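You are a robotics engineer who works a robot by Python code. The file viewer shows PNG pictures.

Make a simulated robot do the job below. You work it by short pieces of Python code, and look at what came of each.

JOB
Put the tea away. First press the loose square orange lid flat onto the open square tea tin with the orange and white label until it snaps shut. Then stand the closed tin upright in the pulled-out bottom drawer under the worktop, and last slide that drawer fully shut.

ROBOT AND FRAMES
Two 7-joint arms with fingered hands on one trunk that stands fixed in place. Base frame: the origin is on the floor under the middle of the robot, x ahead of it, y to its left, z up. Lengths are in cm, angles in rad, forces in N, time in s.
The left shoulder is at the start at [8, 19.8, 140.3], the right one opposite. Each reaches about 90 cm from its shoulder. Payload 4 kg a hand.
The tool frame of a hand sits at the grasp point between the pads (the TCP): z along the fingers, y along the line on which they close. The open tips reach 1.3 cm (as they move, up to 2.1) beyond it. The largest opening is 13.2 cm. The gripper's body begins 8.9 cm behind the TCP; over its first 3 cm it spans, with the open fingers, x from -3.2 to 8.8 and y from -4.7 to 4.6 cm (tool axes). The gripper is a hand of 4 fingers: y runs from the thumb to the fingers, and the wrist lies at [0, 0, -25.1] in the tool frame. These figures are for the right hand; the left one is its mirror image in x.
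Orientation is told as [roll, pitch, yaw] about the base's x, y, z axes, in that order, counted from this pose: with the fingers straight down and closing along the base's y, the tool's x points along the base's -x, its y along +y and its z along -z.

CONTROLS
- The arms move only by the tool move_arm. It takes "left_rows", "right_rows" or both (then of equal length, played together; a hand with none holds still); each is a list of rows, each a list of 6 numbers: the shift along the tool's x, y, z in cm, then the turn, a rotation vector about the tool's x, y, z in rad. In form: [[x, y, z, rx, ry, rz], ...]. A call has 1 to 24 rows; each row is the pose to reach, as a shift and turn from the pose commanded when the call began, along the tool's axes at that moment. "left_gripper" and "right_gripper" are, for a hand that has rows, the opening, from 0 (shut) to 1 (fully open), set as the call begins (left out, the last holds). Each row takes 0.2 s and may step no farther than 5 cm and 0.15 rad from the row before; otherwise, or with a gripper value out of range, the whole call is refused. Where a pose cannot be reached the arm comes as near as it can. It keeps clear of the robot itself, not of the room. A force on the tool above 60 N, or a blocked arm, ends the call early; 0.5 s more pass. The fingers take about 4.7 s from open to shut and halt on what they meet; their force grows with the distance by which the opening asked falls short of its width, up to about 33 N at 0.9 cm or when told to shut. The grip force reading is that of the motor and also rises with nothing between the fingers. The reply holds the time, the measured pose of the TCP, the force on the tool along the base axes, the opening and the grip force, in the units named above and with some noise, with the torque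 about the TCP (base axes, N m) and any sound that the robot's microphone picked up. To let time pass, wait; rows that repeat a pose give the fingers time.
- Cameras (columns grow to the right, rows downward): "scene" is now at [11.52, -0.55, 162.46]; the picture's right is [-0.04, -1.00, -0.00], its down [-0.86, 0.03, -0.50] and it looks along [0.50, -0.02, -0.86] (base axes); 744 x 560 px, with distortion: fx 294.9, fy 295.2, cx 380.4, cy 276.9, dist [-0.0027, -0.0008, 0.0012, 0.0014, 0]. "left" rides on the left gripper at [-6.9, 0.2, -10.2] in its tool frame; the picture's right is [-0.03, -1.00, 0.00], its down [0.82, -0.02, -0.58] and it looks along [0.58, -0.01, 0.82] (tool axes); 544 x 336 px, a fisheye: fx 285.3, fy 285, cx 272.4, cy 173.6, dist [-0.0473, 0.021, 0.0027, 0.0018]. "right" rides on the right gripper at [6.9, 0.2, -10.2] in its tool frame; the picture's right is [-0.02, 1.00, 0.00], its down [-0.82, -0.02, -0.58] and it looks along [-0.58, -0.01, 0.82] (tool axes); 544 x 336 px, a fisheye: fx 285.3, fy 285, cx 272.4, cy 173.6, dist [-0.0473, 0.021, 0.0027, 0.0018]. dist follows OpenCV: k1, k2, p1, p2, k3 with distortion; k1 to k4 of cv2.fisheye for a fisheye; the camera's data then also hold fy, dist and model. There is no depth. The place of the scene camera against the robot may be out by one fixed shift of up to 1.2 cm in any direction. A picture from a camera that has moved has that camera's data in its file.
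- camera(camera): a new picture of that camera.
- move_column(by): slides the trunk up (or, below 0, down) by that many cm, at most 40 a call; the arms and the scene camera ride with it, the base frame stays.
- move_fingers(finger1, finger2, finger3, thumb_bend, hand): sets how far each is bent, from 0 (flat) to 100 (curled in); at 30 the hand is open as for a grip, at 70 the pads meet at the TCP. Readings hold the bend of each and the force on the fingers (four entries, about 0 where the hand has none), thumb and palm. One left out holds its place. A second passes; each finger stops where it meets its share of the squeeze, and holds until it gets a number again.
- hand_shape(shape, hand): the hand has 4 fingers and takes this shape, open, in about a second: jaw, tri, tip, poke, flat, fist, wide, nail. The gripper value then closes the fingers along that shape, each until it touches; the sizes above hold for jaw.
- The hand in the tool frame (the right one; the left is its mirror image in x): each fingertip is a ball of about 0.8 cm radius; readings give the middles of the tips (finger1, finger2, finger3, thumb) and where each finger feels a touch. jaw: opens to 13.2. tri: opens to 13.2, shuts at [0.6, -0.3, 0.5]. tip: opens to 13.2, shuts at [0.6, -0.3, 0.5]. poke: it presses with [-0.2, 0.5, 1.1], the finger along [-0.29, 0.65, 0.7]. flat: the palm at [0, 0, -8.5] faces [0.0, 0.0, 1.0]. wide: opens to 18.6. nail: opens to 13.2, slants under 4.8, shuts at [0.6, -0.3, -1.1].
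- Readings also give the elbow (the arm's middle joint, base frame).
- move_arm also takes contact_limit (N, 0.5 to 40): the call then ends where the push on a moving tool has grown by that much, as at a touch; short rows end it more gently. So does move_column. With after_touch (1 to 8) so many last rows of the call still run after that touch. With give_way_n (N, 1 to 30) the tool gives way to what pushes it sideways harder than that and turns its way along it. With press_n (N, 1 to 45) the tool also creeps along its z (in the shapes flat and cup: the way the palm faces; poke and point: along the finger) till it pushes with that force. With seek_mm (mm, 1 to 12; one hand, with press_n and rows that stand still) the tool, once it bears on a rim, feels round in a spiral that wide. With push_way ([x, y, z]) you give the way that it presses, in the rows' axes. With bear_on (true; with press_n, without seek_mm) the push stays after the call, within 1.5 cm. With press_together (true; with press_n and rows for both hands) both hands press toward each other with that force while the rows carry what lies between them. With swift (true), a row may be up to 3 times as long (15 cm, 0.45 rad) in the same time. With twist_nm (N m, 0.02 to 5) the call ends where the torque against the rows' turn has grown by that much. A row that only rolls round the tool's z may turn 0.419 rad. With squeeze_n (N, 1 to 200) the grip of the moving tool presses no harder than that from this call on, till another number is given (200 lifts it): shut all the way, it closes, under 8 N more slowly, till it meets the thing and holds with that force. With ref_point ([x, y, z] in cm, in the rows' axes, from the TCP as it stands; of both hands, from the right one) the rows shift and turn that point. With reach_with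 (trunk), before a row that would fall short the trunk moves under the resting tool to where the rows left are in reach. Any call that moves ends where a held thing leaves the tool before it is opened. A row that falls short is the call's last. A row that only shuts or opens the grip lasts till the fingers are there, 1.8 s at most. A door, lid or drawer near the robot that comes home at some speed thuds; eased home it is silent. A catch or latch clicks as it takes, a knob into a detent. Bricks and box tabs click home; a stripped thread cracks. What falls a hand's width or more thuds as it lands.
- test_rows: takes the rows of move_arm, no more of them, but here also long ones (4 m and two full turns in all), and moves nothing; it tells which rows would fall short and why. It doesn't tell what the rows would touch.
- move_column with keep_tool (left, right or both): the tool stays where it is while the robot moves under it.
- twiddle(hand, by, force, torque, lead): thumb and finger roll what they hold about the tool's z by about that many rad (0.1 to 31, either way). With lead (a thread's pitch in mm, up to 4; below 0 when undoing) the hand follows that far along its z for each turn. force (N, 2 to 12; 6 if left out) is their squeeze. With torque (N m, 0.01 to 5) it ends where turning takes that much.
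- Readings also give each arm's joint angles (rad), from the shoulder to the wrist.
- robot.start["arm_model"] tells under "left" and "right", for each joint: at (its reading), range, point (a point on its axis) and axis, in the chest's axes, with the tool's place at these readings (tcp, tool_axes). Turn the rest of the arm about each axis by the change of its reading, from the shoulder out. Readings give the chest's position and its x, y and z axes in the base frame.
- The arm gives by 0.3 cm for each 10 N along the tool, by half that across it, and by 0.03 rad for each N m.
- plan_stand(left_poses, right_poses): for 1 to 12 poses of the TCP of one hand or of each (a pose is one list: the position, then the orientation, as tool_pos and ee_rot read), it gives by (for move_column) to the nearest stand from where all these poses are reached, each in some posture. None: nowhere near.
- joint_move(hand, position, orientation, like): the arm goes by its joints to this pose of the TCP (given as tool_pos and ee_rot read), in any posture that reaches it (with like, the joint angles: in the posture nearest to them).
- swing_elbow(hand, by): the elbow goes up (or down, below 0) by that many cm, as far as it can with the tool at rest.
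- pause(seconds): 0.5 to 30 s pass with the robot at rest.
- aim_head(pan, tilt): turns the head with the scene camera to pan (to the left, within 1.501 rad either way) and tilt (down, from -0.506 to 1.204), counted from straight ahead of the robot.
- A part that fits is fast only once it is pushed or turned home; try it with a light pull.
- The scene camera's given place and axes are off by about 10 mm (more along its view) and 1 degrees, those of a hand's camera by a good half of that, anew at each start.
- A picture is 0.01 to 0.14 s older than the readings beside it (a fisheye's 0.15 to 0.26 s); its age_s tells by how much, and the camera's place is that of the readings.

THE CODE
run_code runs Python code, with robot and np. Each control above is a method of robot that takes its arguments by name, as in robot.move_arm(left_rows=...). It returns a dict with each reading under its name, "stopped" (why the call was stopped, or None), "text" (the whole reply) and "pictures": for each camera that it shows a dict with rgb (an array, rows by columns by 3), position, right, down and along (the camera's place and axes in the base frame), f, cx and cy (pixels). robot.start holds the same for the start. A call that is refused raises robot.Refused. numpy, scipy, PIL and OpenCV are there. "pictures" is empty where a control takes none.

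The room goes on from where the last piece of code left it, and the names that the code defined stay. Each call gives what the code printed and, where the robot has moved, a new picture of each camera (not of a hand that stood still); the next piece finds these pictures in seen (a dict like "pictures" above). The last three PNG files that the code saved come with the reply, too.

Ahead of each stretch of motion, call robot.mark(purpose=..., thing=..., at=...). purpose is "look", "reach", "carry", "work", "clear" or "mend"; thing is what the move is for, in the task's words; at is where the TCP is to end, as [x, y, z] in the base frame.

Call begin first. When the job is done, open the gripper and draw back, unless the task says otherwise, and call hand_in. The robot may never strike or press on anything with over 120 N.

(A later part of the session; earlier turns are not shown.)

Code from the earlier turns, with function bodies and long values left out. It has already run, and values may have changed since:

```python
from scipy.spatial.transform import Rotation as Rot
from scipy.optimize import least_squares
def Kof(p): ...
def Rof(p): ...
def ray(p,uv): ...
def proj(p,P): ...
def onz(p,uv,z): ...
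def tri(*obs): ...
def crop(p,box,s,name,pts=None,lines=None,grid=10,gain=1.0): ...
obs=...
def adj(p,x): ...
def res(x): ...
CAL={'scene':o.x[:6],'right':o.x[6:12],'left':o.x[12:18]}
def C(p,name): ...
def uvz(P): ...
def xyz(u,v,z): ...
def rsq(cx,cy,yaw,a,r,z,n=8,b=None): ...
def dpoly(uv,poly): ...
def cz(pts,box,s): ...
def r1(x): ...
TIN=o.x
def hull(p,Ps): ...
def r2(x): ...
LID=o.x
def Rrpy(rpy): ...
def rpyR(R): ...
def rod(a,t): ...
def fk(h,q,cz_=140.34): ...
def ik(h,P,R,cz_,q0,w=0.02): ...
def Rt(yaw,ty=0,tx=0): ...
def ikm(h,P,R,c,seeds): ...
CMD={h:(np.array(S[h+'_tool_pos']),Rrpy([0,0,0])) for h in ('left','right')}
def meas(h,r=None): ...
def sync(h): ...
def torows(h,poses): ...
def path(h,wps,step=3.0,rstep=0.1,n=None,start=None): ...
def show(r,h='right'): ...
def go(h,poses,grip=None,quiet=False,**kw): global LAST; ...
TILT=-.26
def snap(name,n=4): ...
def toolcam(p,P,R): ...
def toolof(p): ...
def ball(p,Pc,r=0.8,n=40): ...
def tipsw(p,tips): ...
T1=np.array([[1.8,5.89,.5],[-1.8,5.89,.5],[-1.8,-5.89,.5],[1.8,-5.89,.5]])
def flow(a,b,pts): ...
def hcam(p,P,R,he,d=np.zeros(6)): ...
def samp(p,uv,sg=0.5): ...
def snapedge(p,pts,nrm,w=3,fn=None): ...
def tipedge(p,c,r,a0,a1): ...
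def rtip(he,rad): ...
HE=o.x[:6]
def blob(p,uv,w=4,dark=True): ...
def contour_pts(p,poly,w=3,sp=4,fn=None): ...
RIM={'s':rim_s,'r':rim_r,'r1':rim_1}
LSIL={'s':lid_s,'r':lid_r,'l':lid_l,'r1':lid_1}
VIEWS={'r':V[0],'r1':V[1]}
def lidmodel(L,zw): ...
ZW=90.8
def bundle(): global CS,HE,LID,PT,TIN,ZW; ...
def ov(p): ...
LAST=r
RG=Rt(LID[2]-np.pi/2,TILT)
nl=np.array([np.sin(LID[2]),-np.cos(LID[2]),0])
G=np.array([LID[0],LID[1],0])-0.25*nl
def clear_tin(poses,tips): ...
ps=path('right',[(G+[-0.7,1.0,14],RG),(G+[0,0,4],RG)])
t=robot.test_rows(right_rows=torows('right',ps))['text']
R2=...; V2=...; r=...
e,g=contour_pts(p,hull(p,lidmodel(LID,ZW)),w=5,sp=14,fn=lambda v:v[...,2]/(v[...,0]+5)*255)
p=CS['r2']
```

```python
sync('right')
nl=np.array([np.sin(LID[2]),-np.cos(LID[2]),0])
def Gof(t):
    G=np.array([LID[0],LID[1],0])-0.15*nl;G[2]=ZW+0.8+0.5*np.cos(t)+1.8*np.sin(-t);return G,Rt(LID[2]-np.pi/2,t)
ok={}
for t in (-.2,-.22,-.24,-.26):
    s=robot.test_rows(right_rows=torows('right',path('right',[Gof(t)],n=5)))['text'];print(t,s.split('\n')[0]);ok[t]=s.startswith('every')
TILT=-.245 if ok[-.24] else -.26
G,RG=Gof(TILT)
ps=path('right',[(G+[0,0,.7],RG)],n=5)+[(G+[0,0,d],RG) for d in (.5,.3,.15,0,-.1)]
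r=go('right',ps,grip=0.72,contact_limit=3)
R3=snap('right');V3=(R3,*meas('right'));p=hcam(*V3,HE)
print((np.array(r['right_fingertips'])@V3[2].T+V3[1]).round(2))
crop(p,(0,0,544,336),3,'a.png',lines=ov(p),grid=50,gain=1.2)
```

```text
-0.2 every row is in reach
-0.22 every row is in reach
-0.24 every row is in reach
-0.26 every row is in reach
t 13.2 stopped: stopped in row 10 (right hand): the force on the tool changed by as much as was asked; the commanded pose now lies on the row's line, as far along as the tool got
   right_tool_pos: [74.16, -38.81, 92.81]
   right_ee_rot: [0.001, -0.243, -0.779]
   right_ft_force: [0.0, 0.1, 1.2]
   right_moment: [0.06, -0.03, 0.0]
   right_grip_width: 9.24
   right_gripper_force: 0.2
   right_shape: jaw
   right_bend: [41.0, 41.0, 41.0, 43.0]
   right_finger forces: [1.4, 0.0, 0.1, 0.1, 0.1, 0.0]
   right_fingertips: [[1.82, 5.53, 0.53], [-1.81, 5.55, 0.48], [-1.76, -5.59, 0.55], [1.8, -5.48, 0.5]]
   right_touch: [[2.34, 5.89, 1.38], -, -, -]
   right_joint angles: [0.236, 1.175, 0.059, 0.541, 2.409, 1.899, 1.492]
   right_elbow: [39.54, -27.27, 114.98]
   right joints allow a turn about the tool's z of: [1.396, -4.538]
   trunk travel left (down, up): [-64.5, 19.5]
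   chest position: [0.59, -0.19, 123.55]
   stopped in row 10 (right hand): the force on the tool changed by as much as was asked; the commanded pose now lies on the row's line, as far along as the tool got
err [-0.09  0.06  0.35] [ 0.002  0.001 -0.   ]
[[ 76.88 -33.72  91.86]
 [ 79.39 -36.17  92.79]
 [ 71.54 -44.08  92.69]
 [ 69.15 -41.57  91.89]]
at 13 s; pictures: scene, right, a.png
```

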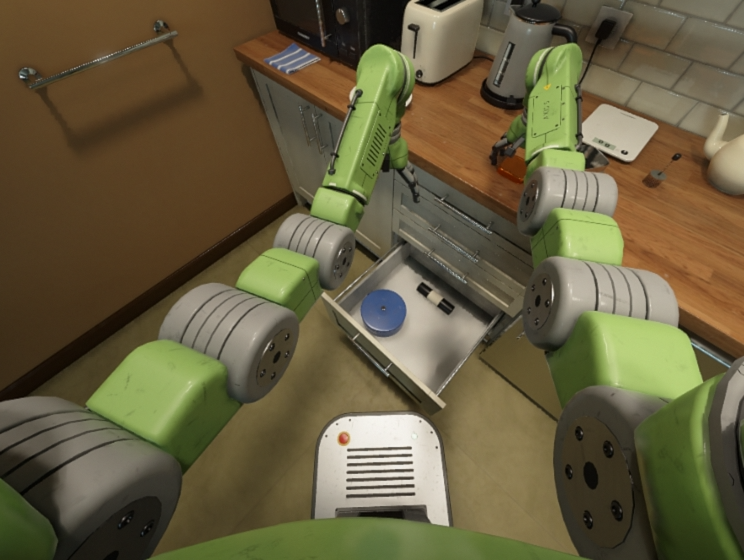

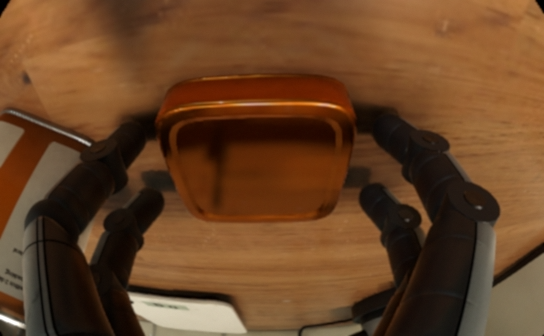

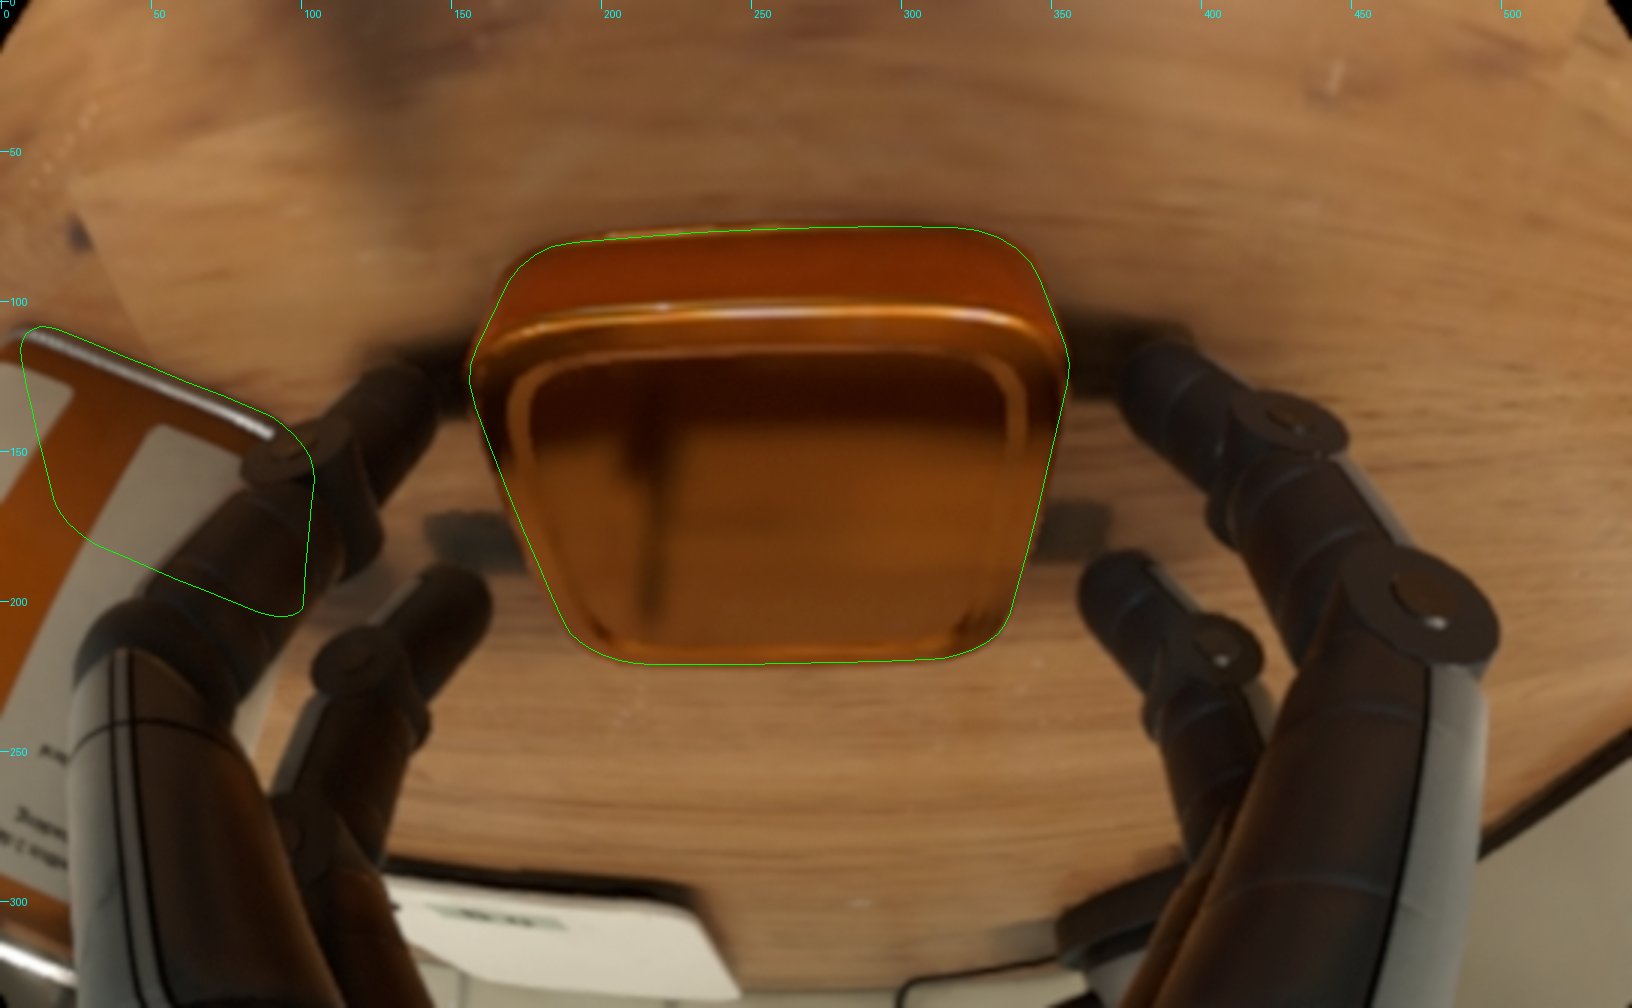

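```python
P,R=CMD['right']
piv=P+R@np.array([1.8,0,.5]);Rn=R@Rot.from_rotvec([0,.018,0]).as_matrix();Pn=piv-Rn@np.array([1.8,0,.5])+[0,0,.03]
r=go('right',[(Pn,Rn)]*5,grip=0,squeeze_n=15)
R4=snap('right');V4=(R4,*meas('right'));p=hcam(*V4,HE)
print((np.array(r['right_fingertips'])@V4[2].T+V4[1]).round(2))
crop(p,(0,0,544,336),3,'a.png',lines=ov(p),grid=50,gain=1.2)
```

```text
t 14.7 stopped: None
   right_tool_pos: [74.26, -38.9, 93.16]
   right_ee_rot: [0.0, -0.226, -0.778]
   right_ft_force: [0.0, -0.2, 2.2]
   right_mean force: [0.02, 0.14, 0.26]
   right_moment: [-0.12, -0.03, 0.02]
   right_grip_width: 7.43
   right_gripper_force: 14.9
   right_shape: jaw
   right_bend: [48.0, 49.0, 48.0, 47.0]
   right_finger forces: [13.4, 11.5, 11.5, 0.1, 13.0, 0.0]
   right_fingertips: [[1.84, 4.49, 0.54], [-1.77, 4.29, 0.48], [-1.79, -4.51, 0.51], [1.95, -4.7, 0.48]]
   right_touch: [[1.76, 3.97, 0.45], [-1.72, 3.85, 0.8], [-1.72, -3.96, 0.69], [1.82, -4.14, 0.62]]
   right_joint angles: [0.239, 1.223, 0.028, 0.499, 2.424, 1.881, 1.501]
   right_elbow: [40.01, -27.47, 116.07]
   right joints allow a turn about the tool's z of: [1.396, -4.538]
   trunk travel left (down, up): [-64.5, 19.5]
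   chest position: [0.58, -0.17, 123.56]
err [ 0.09 -0.08  0.35] [-0.001 -0.     0.001]
[[ 76.22 -34.53  92.22]
 [ 78.58 -37.13  93.09]
 [ 72.42 -43.42  93.06]
 [ 69.68 -40.99  92.26]]
at 15 s; pictures: scene, right, a.png
```

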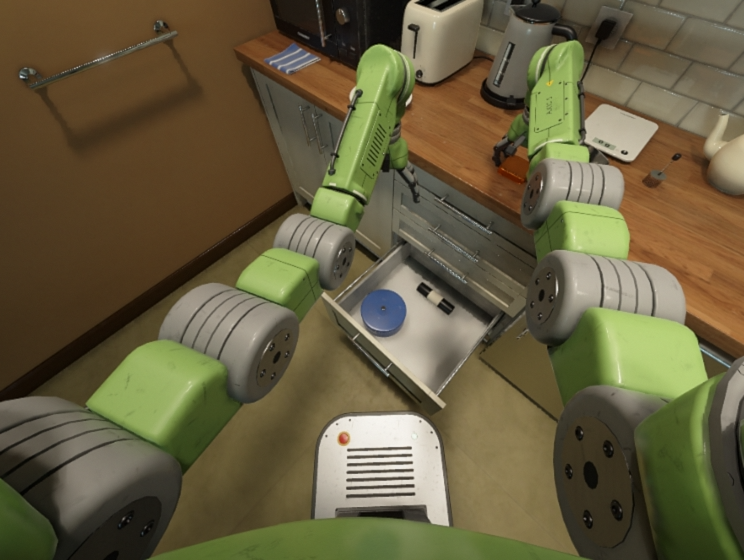

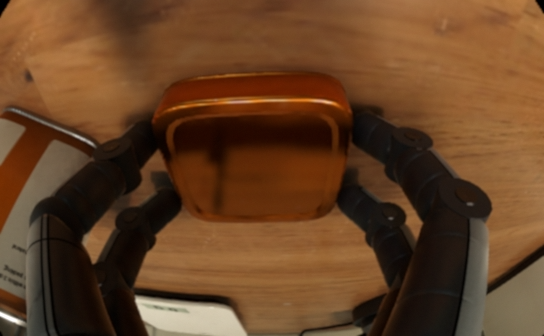

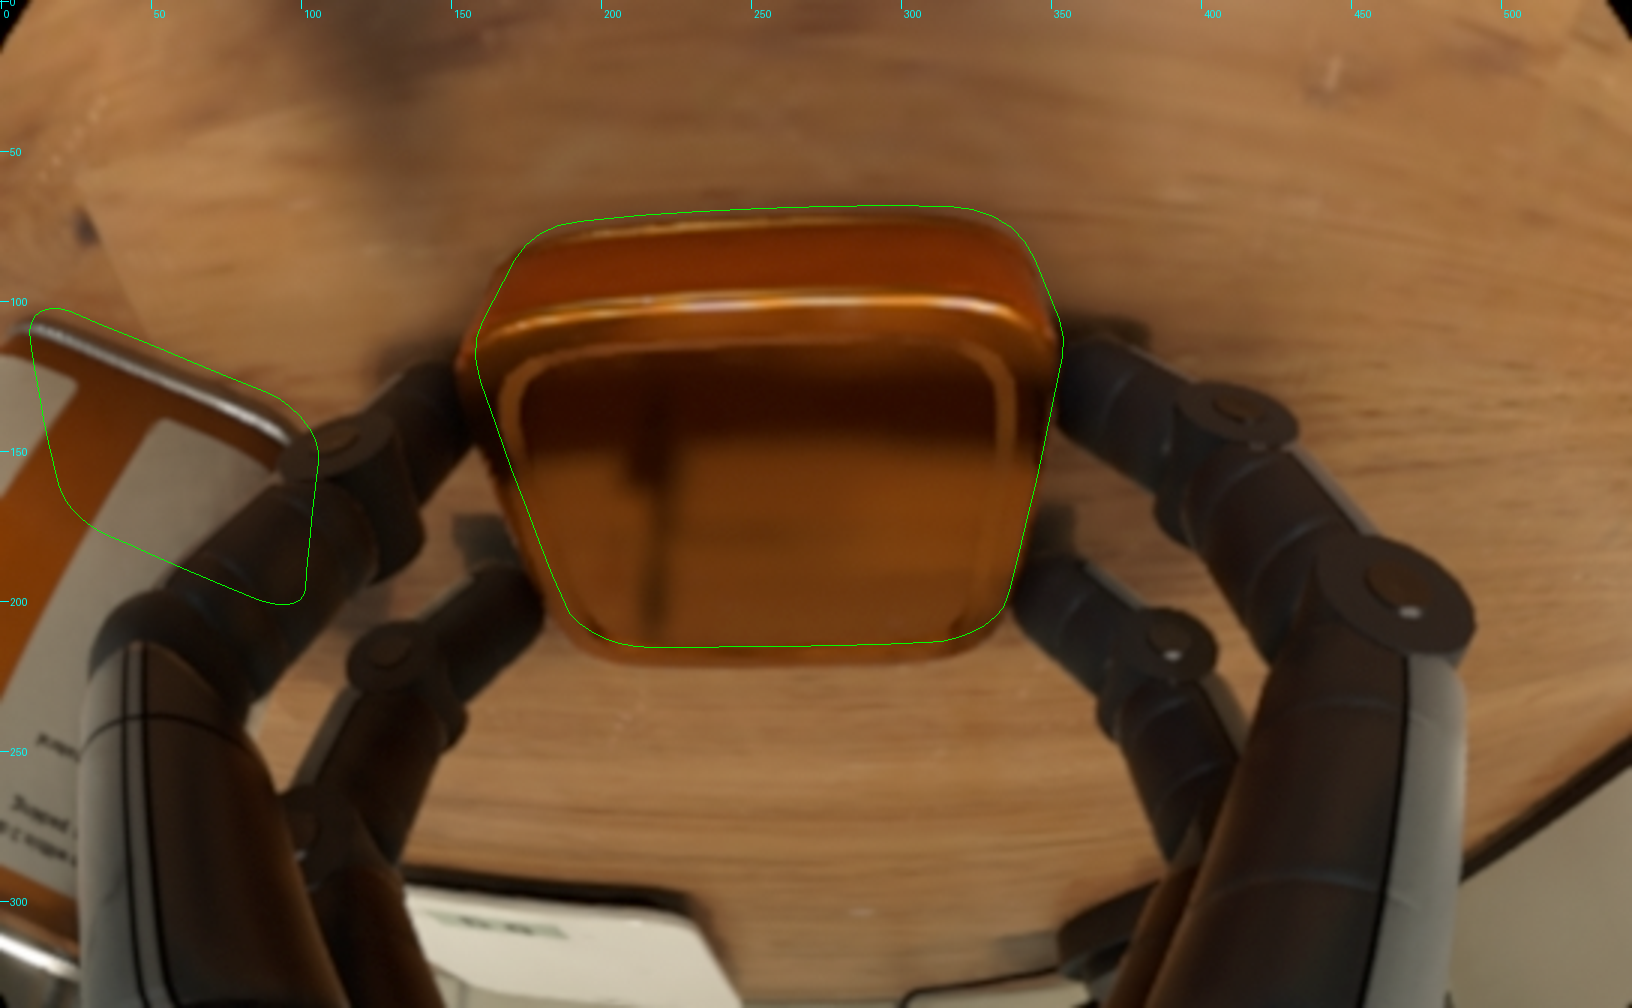

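```python
P,R=CMD['right']
dy=TIN[2]-LID[2];Rz=Rot.from_rotvec([0,0,dy]).as_matrix()
off=P-np.array([LID[0]-.05,LID[1]-.05,ZW])
PT0=np.array([TIN[0],TIN[1],TIN[5]])+Rz@off;RT=Rz@R
print(off,PT0)
robot.mark(purpose='carry',thing='square orange lid',at=[float(PT0[0]),float(PT0[1]),float(PT0[2]-1)])
Rm=Rot.from_rotvec([0,0,dy*.55]).as_matrix()@R
mid=(P+PT0)/2;mid[2]=PT0[2]+4.5
ps=path('right',[(P+[-.1,.1,3],R),(P+[-1,0,12.5],Rot.from_rotvec([0,0,dy*.15]).as_matrix()@R),(mid,Rm),(PT0+[0,0,4],RT)],step=2.2)
print(len(ps),clear_tin(ps,LAST['right_fingertips']));t=robot.test_rows(right_rows=torows('right',ps))['text'];print(t)
if t.startswith('every'):
    r=go('right',ps)
    R5=snap('right');V5=(R5,*meas('right'));p=hcam(*V5,HE)
    crop(p,(0,0,544,336),3,'a.png',lines=ov(p),grid=50,gain=1.2)
```

```text
[-0.13516608  0.20679602  1.9739075 ] [ 65.58328209 -48.15361461 104.18088389]
16 [3.  3.  3.  3.  2.9 2.7 2.8 3.5 4.  4.5 4.8 4.8 4.7 4.6 4.4 4.3]
every row is in reach
right fingertips at the last pose, as now bent (base frame): [[69.6, -45.6, 107.4], [70.2, -49.0, 108.2], [61.7, -51.1, 108.2], [60.7, -47.6, 107.3]]
t 18.6 stopped: None
   right_tool_pos: [65.59, -48.19, 108.25]
   right_ee_rot: [-0.004, -0.224, -1.339]
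   right_ft_force: [-0.1, -0.4, -0.6]
   right_moment: [0.01, -0.01, 0.0]
   right_grip_width: 7.15
   right_gripper_force: 15.2
   right_shape: jaw
   right_bend: [48.0, 51.0, 50.0, 47.0]
   right_finger forces: [14.2, 11.3, 10.9, 0.0, 14.0, 0.1]
   right_fingertips: [[1.84, 4.49, 0.54], [-1.82, 3.89, 0.51], [-1.78, -4.08, 0.47], [1.95, -4.7, 0.48]]
   right_touch: [[1.85, 4.0, 0.49], [-1.57, 3.9, 1.33], [-1.52, -4.11, 1.27], [1.82, -4.15, 0.52]]
   right_joint angles: [0.389, 1.155, 0.476, 0.443, 1.946, 2.517, 1.442]
   right_elbow: [37.55, -32.01, 121.24]
   right joints allow a turn about the tool's z of: [1.745, -4.538]
   trunk travel left (down, up): [-64.5, 19.5]
   chest position: [0.6, -0.23, 123.55]
err [ 0.01 -0.04  0.07] [-0.     0.005 -0.   ]
at 19 s; pictures: scene, right, a.png
```

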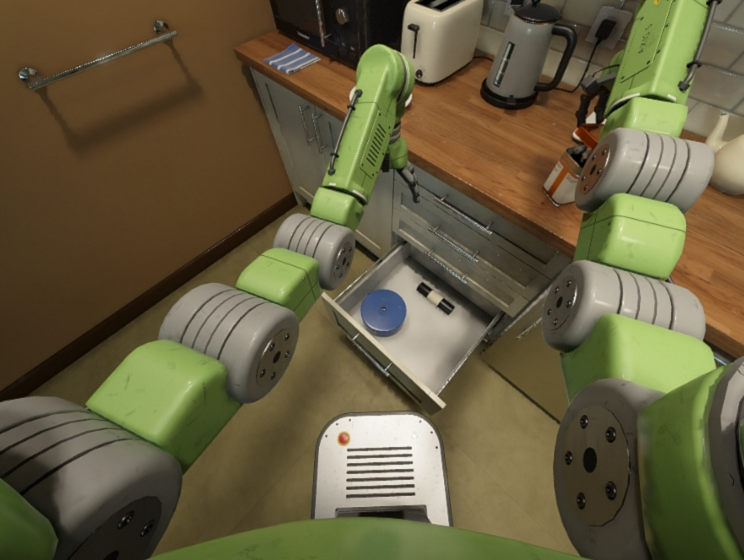

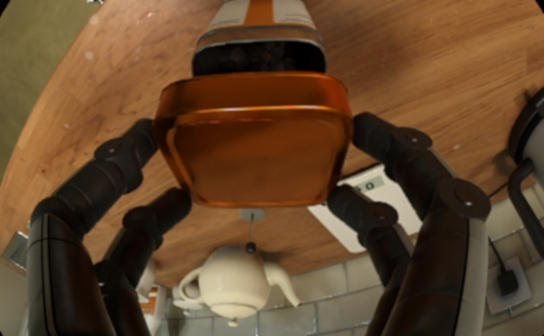

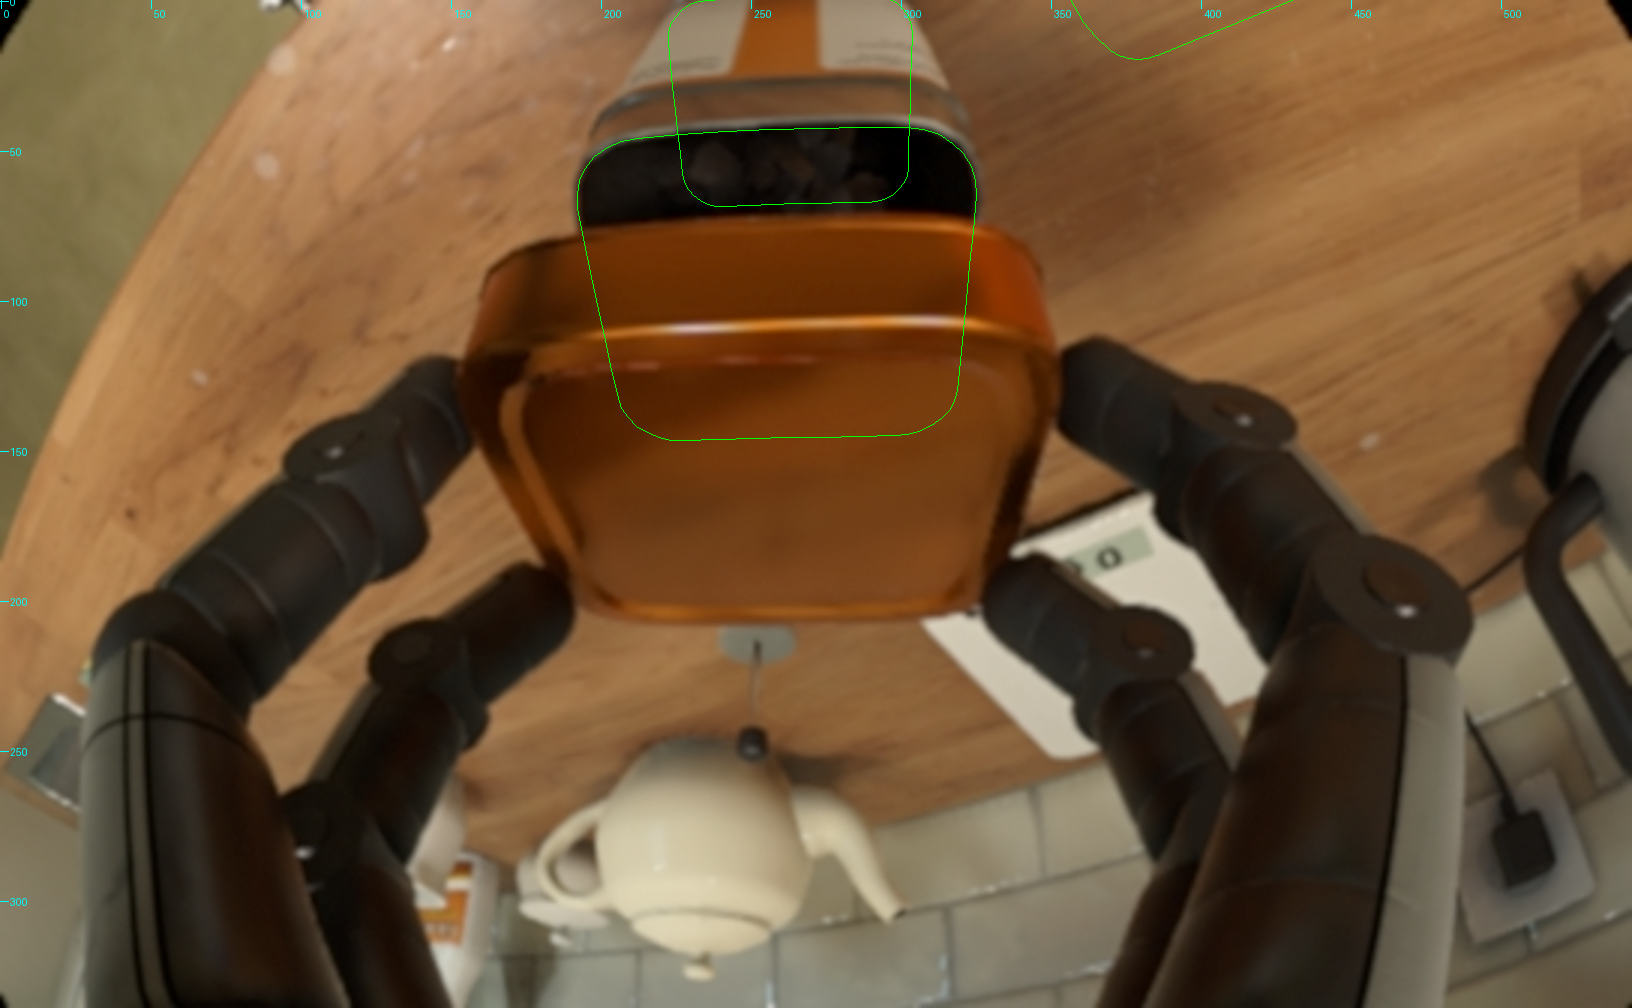

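```python
R5b=snap('right',3)
print(flow(R5,R5b,[(200,203),(315,203),(235,109),(310,106),(185,200),(332,200),(200,50),(320,50)]).round(2))
crop(R3,(140,60,370,235),7,'a.png',gain=1.4)
crop(R5b,(140,0,370,220),7,'b.png',gain=1.4)
crop(seen['scene'],(530,70,630,220),8,'c.png',gain=1.3)
```

```text
[[ 0.07  0.15]
 [ 0.09  0.04]
 [-0.34  0.02]
 [-0.31 -0.01]
 [ 0.05  0.11]
 [-0.02  0.06]
 [-0.09  0.01]
 [-0.01 -0.03]]
at 19 s; pictures: a.png, b.png, c.png
```

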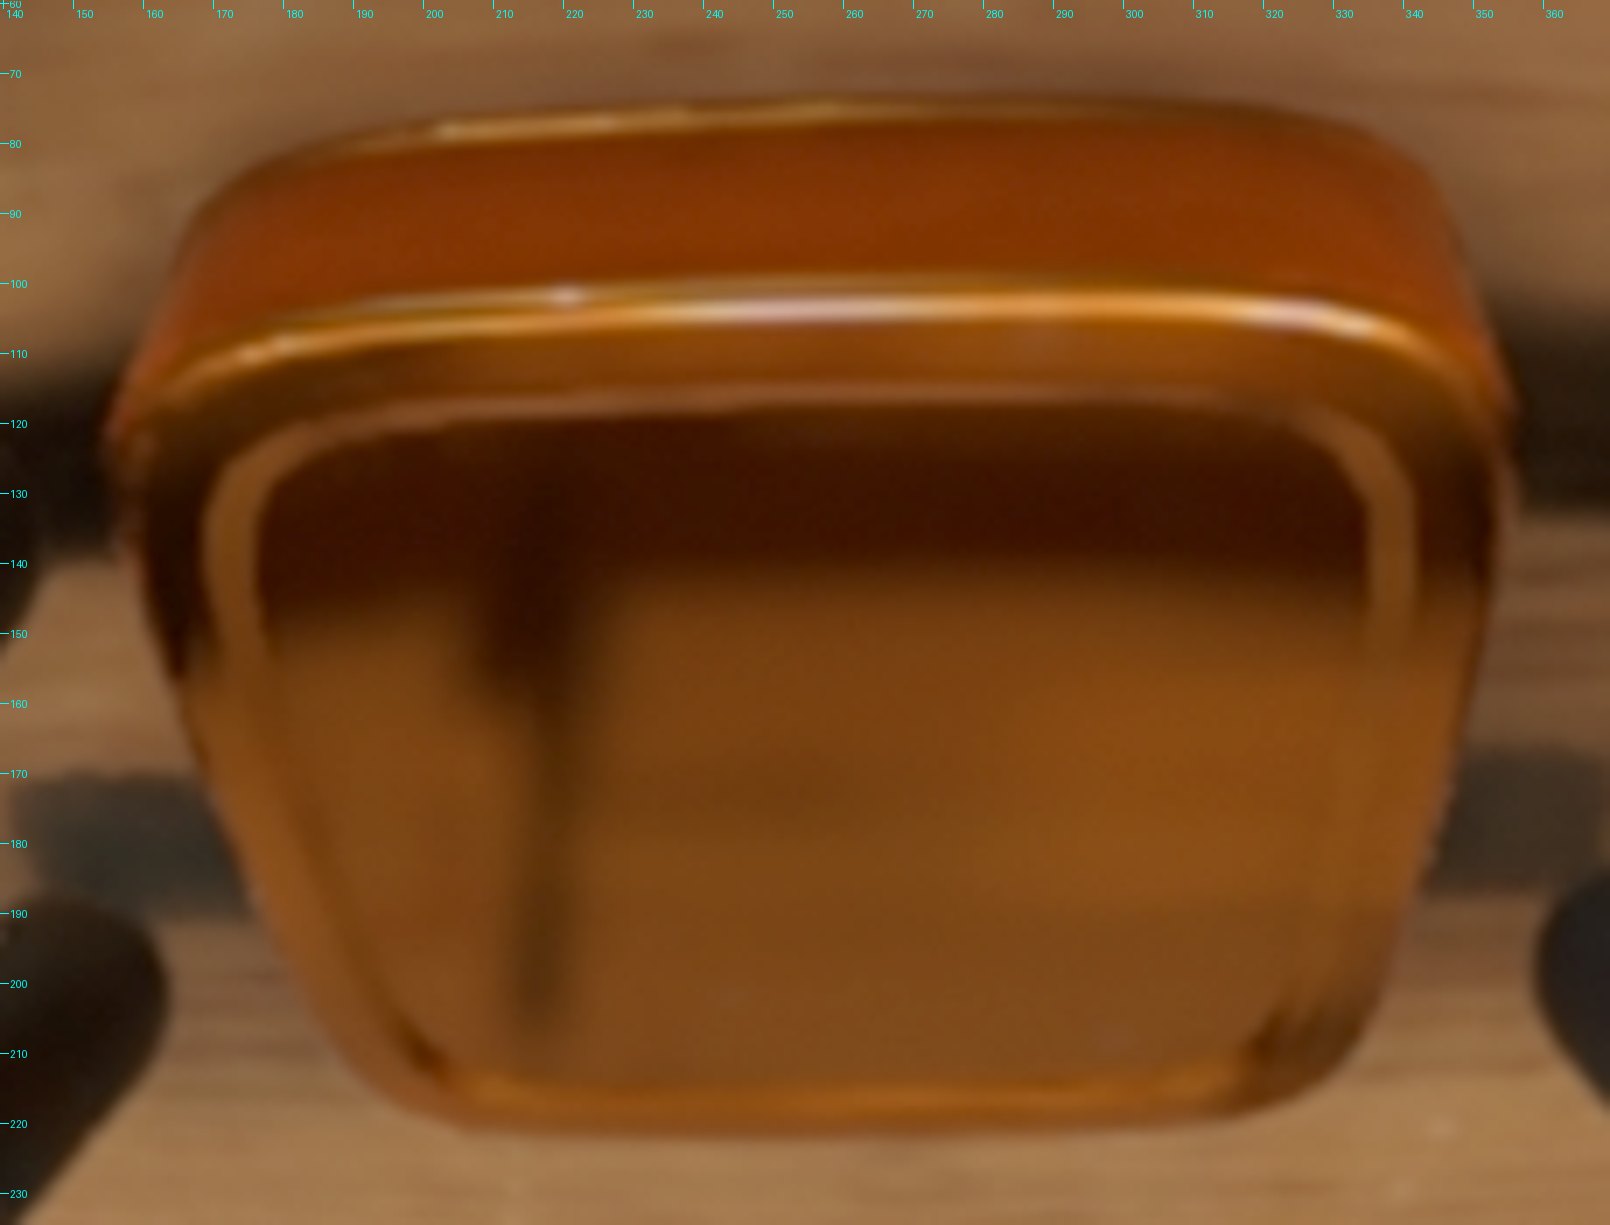

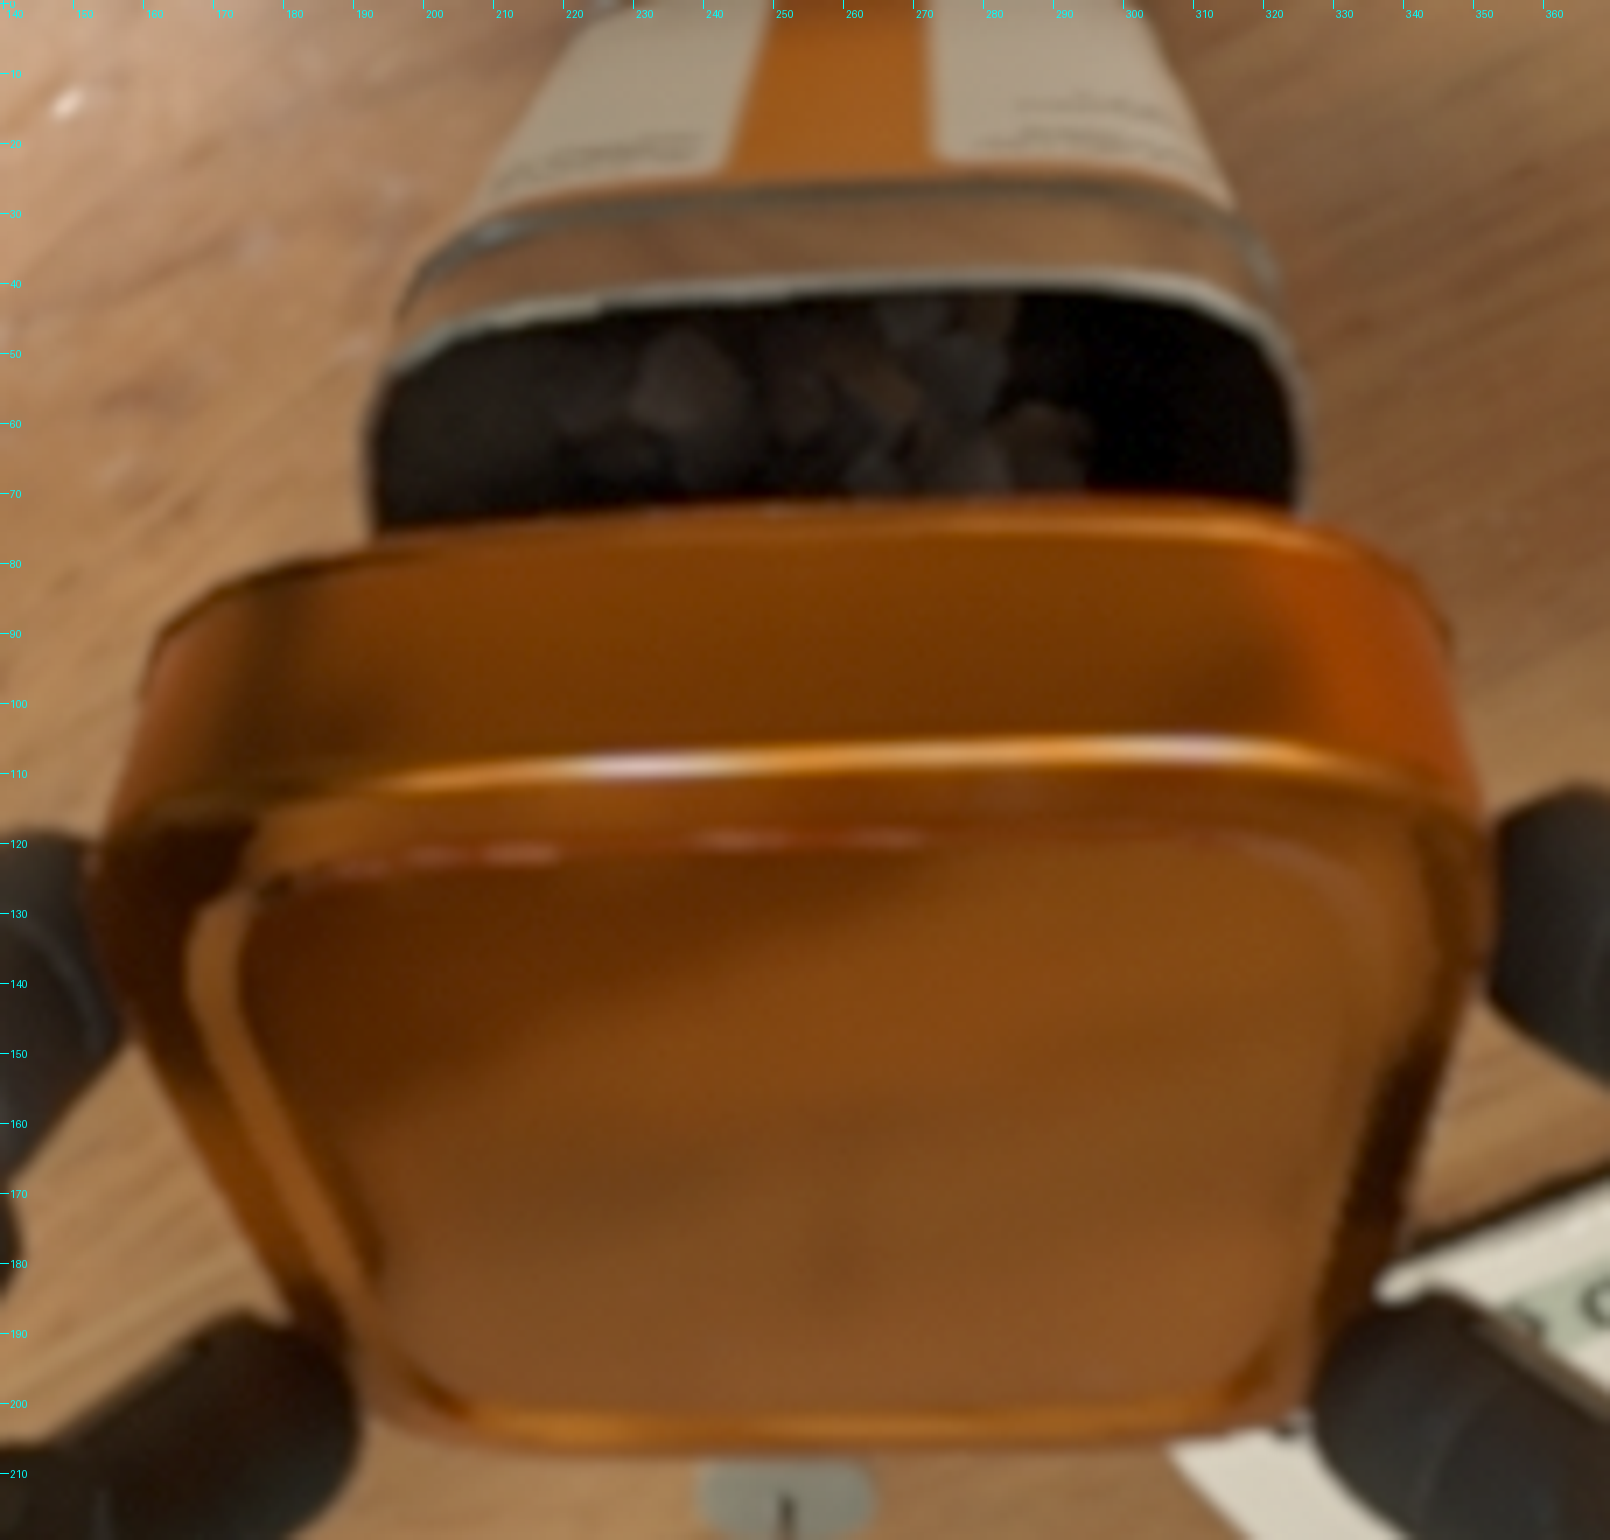

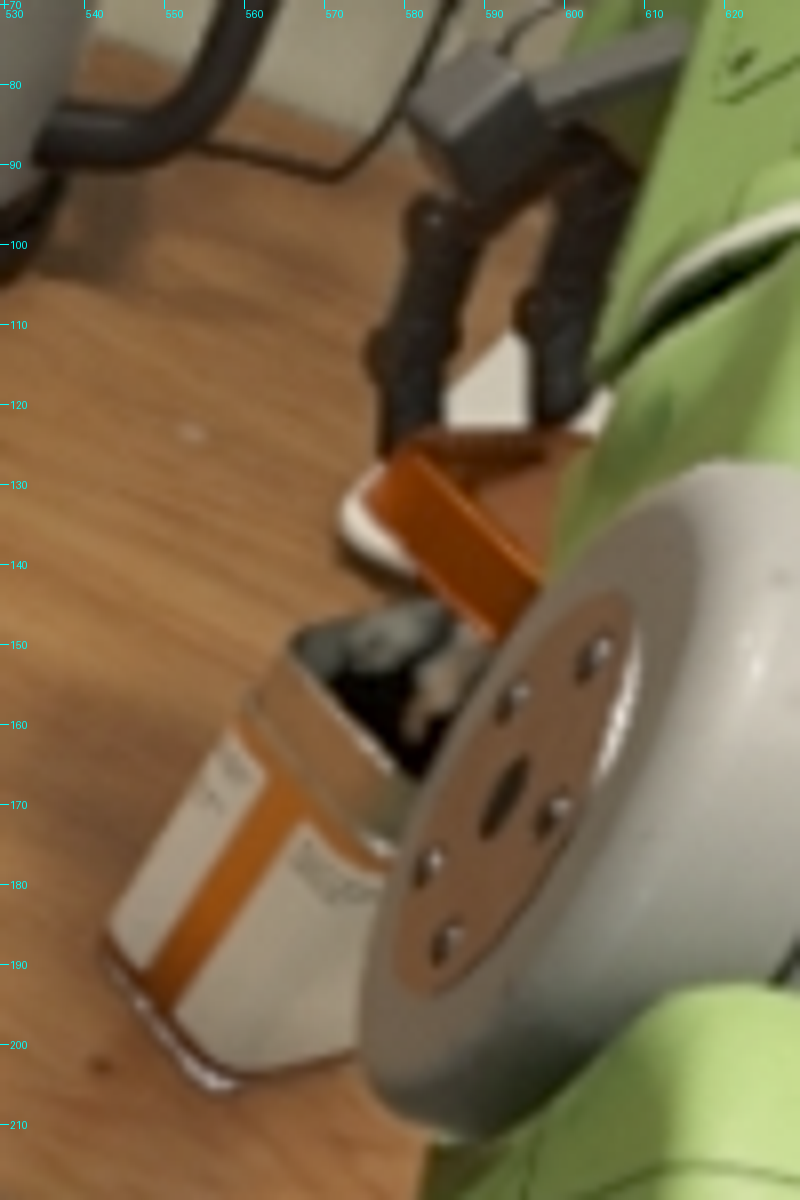

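```python
sil3=cz([(195,212),(250,168),(330,135),(450,113),(600,104),(800,95),(1000,92),(1150,96),(1270,107),(1360,128),(1420,165),(1455,230),(1490,330),(1517,410),(1517,500),(1490,630),(1450,800),(1415,915),(1378,1010),(1335,1080),(1250,1118),(1100,1131),(900,1136),(700,1138),(500,1135),(410,1118),(350,1075),(290,980),(235,860),(195,760),(145,630),(112,540),(103,440),(135,355)],(140,60),7)
sil5=cz([(142,690),(158,632),(230,582),(320,552),(450,528),(600,513),(800,501),(1000,495),(1150,495),(1280,510),(1360,535),(1415,572),(1450,630),(1468,740),(1492,850),(1490,960),(1462,1080),(1430,1170),(1400,1250),(1200,1444),(1100,1452),(900,1457),(750,1459),(550,1457),(440,1448),(270,1285),(215,1185),(160,1085),(110,975),(88,890),(110,805)],(140,0),7)
sil2=cz([(200,200),(270,152),(380,125),(520,108),(700,97),(900,91),(1050,96),(1130,120),(1185,175),(1222,270),(1245,370),(1243,460),(1228,600),(1205,740),(1180,880),(1140,960),(1050,1000),(850,1010),(600,1018),(430,1020),(330,995),(270,925),(225,790),(175,640),(135,500),(112,390),(140,300)],(160,25),7)
rim5=cz([(368,500),(366,440),(388,378),(440,340),(520,315),(650,298),(800,287),(950,280),(1080,280),(1180,293),(1255,325),(1295,385),(1305,450),(1302,495)],(140,0),7)
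def lidloc(sh):
    a,r,h,bead,rt=sh
    L=[rsq(0,0,0,a+2*bead,r+bead,0.03),rsq(0,0,0,a+2*bead,r+bead,.12)]
    for t in (0,.5,1.05,1.57):
        d=rt*(1-np.cos(t));L.append(rsq(0,0,0,a-2*d,r-d,h-rt+rt*np.sin(t)))
    return np.vstack(L)
def lidw(sh,P,R): return [lidloc(sh)@R.T+P]
p2=hcam(*V2,HE);p3=hcam(*V3,HE);p5=hcam(R5b,*V5[1:],HE)
P5,R5t=V5[1:]
def Rl(x): return Rot.from_euler('ZYX',x).as_matrix()
yawT=TIN[2]-np.pi/2
def f(x):
    sh=x[:5];r=[]
    r.append(dpoly(sil2,hull(p2,lidw(sh,x[5:8]+x[15:18],Rl([x[8],0,0])))))
    r.append(dpoly(sil3,hull(p3,lidw(sh,x[5:8],Rl([x[8],0,0])))))
    r.append(dpoly(sil5,hull(p5,lidw(sh,x[9:12],Rl(x[12:15])))))
    r.append([(x[7]-ZW)/.1,(x[3]-.04)/.03,(x[4]-.2)/.1]);r.append(x[15:18]/.15)
    return np.concatenate(r)
o=least_squares(f,np.r_[7.8,1.5,1.7,.04,.2,LID[0],LID[1],ZW,LID[2],65.6,-48.4,106,yawT,.17,0,0,0,0])
SH=o.x[:5];print(o.x.round(3),np.sqrt(np.mean(o.fun**2)),np.abs(o.fun).max());print((np.sqrt(np.diag(np.linalg.inv(o.jac.T@o.jac)))*.5).round(3))
LP,LR=o.x[9:12],Rl(o.x[12:15])
print('touch in lid frame',((np.array(LAST['right_touch'],float)@R5t.T+P5-LP)@LR).round(2))
o2=least_squares(lambda x:np.r_[dpoly(rim5,proj(p5,rsq(x[0],x[1],x[2],x[3],x[4],x[5]))),(x[3]-TIN[3])/.05,(x[5]-TIN[5])/.15],TIN);print(o2.x.round(3),o2.fun.round(1),TIN.round(3));TIN5=o2.x
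crop(p5,(140,0,370,220),7,'b.png',gain=1.4,lines=[hull(p5,lidw(SH,LP,LR)),proj(p5,rsq(*TIN5))])
ps_=adj(seen['scene'],CAL['scene']);crop(ps_,(530,70,630,220),8,'c.png',gain=1.3,lines=[hull(ps_,lidw(SH,LP,LR)),proj(ps_,rsq(*TIN5))])
```

```text
[ 7.76200e+00  1.51900e+00  1.75100e+00  5.00000e-02  1.40000e-01
  7.43040e+01 -3.89750e+01  9.08470e+01  7.86000e-01  6.54880e+01
 -4.81630e+01  1.05929e+02 -1.32700e+00  1.62000e-01  2.00000e-03
  1.50000e-02  9.00000e-03 -6.30000e-02] 0.5235249173931238 1.2870914034821366
[0.052 0.034 0.032 0.01  0.042 0.034 0.04  0.049 0.003 0.01  0.054 0.054
 0.005 0.004 0.005 0.012 0.013 0.029]
touch in lid frame [[-1.8   4.11  1.13]
 [ 1.68  3.97  1.64]
 [ 1.51 -4.04  1.71]
 [-1.87 -4.04  1.15]]
[ 65.606 -48.255   0.247   7.193   1.358 102.292] [ 0.2  0.   0.5 -0.5 -0.4  0.3  0.4  0.4  0.  -0.8  0.3  0.1  0.2  0.2
  0.4  0.6] [ 65.588 -48.401   0.231   7.175   1.286 102.207]
at 19 s; pictures: b.png, c.png
```

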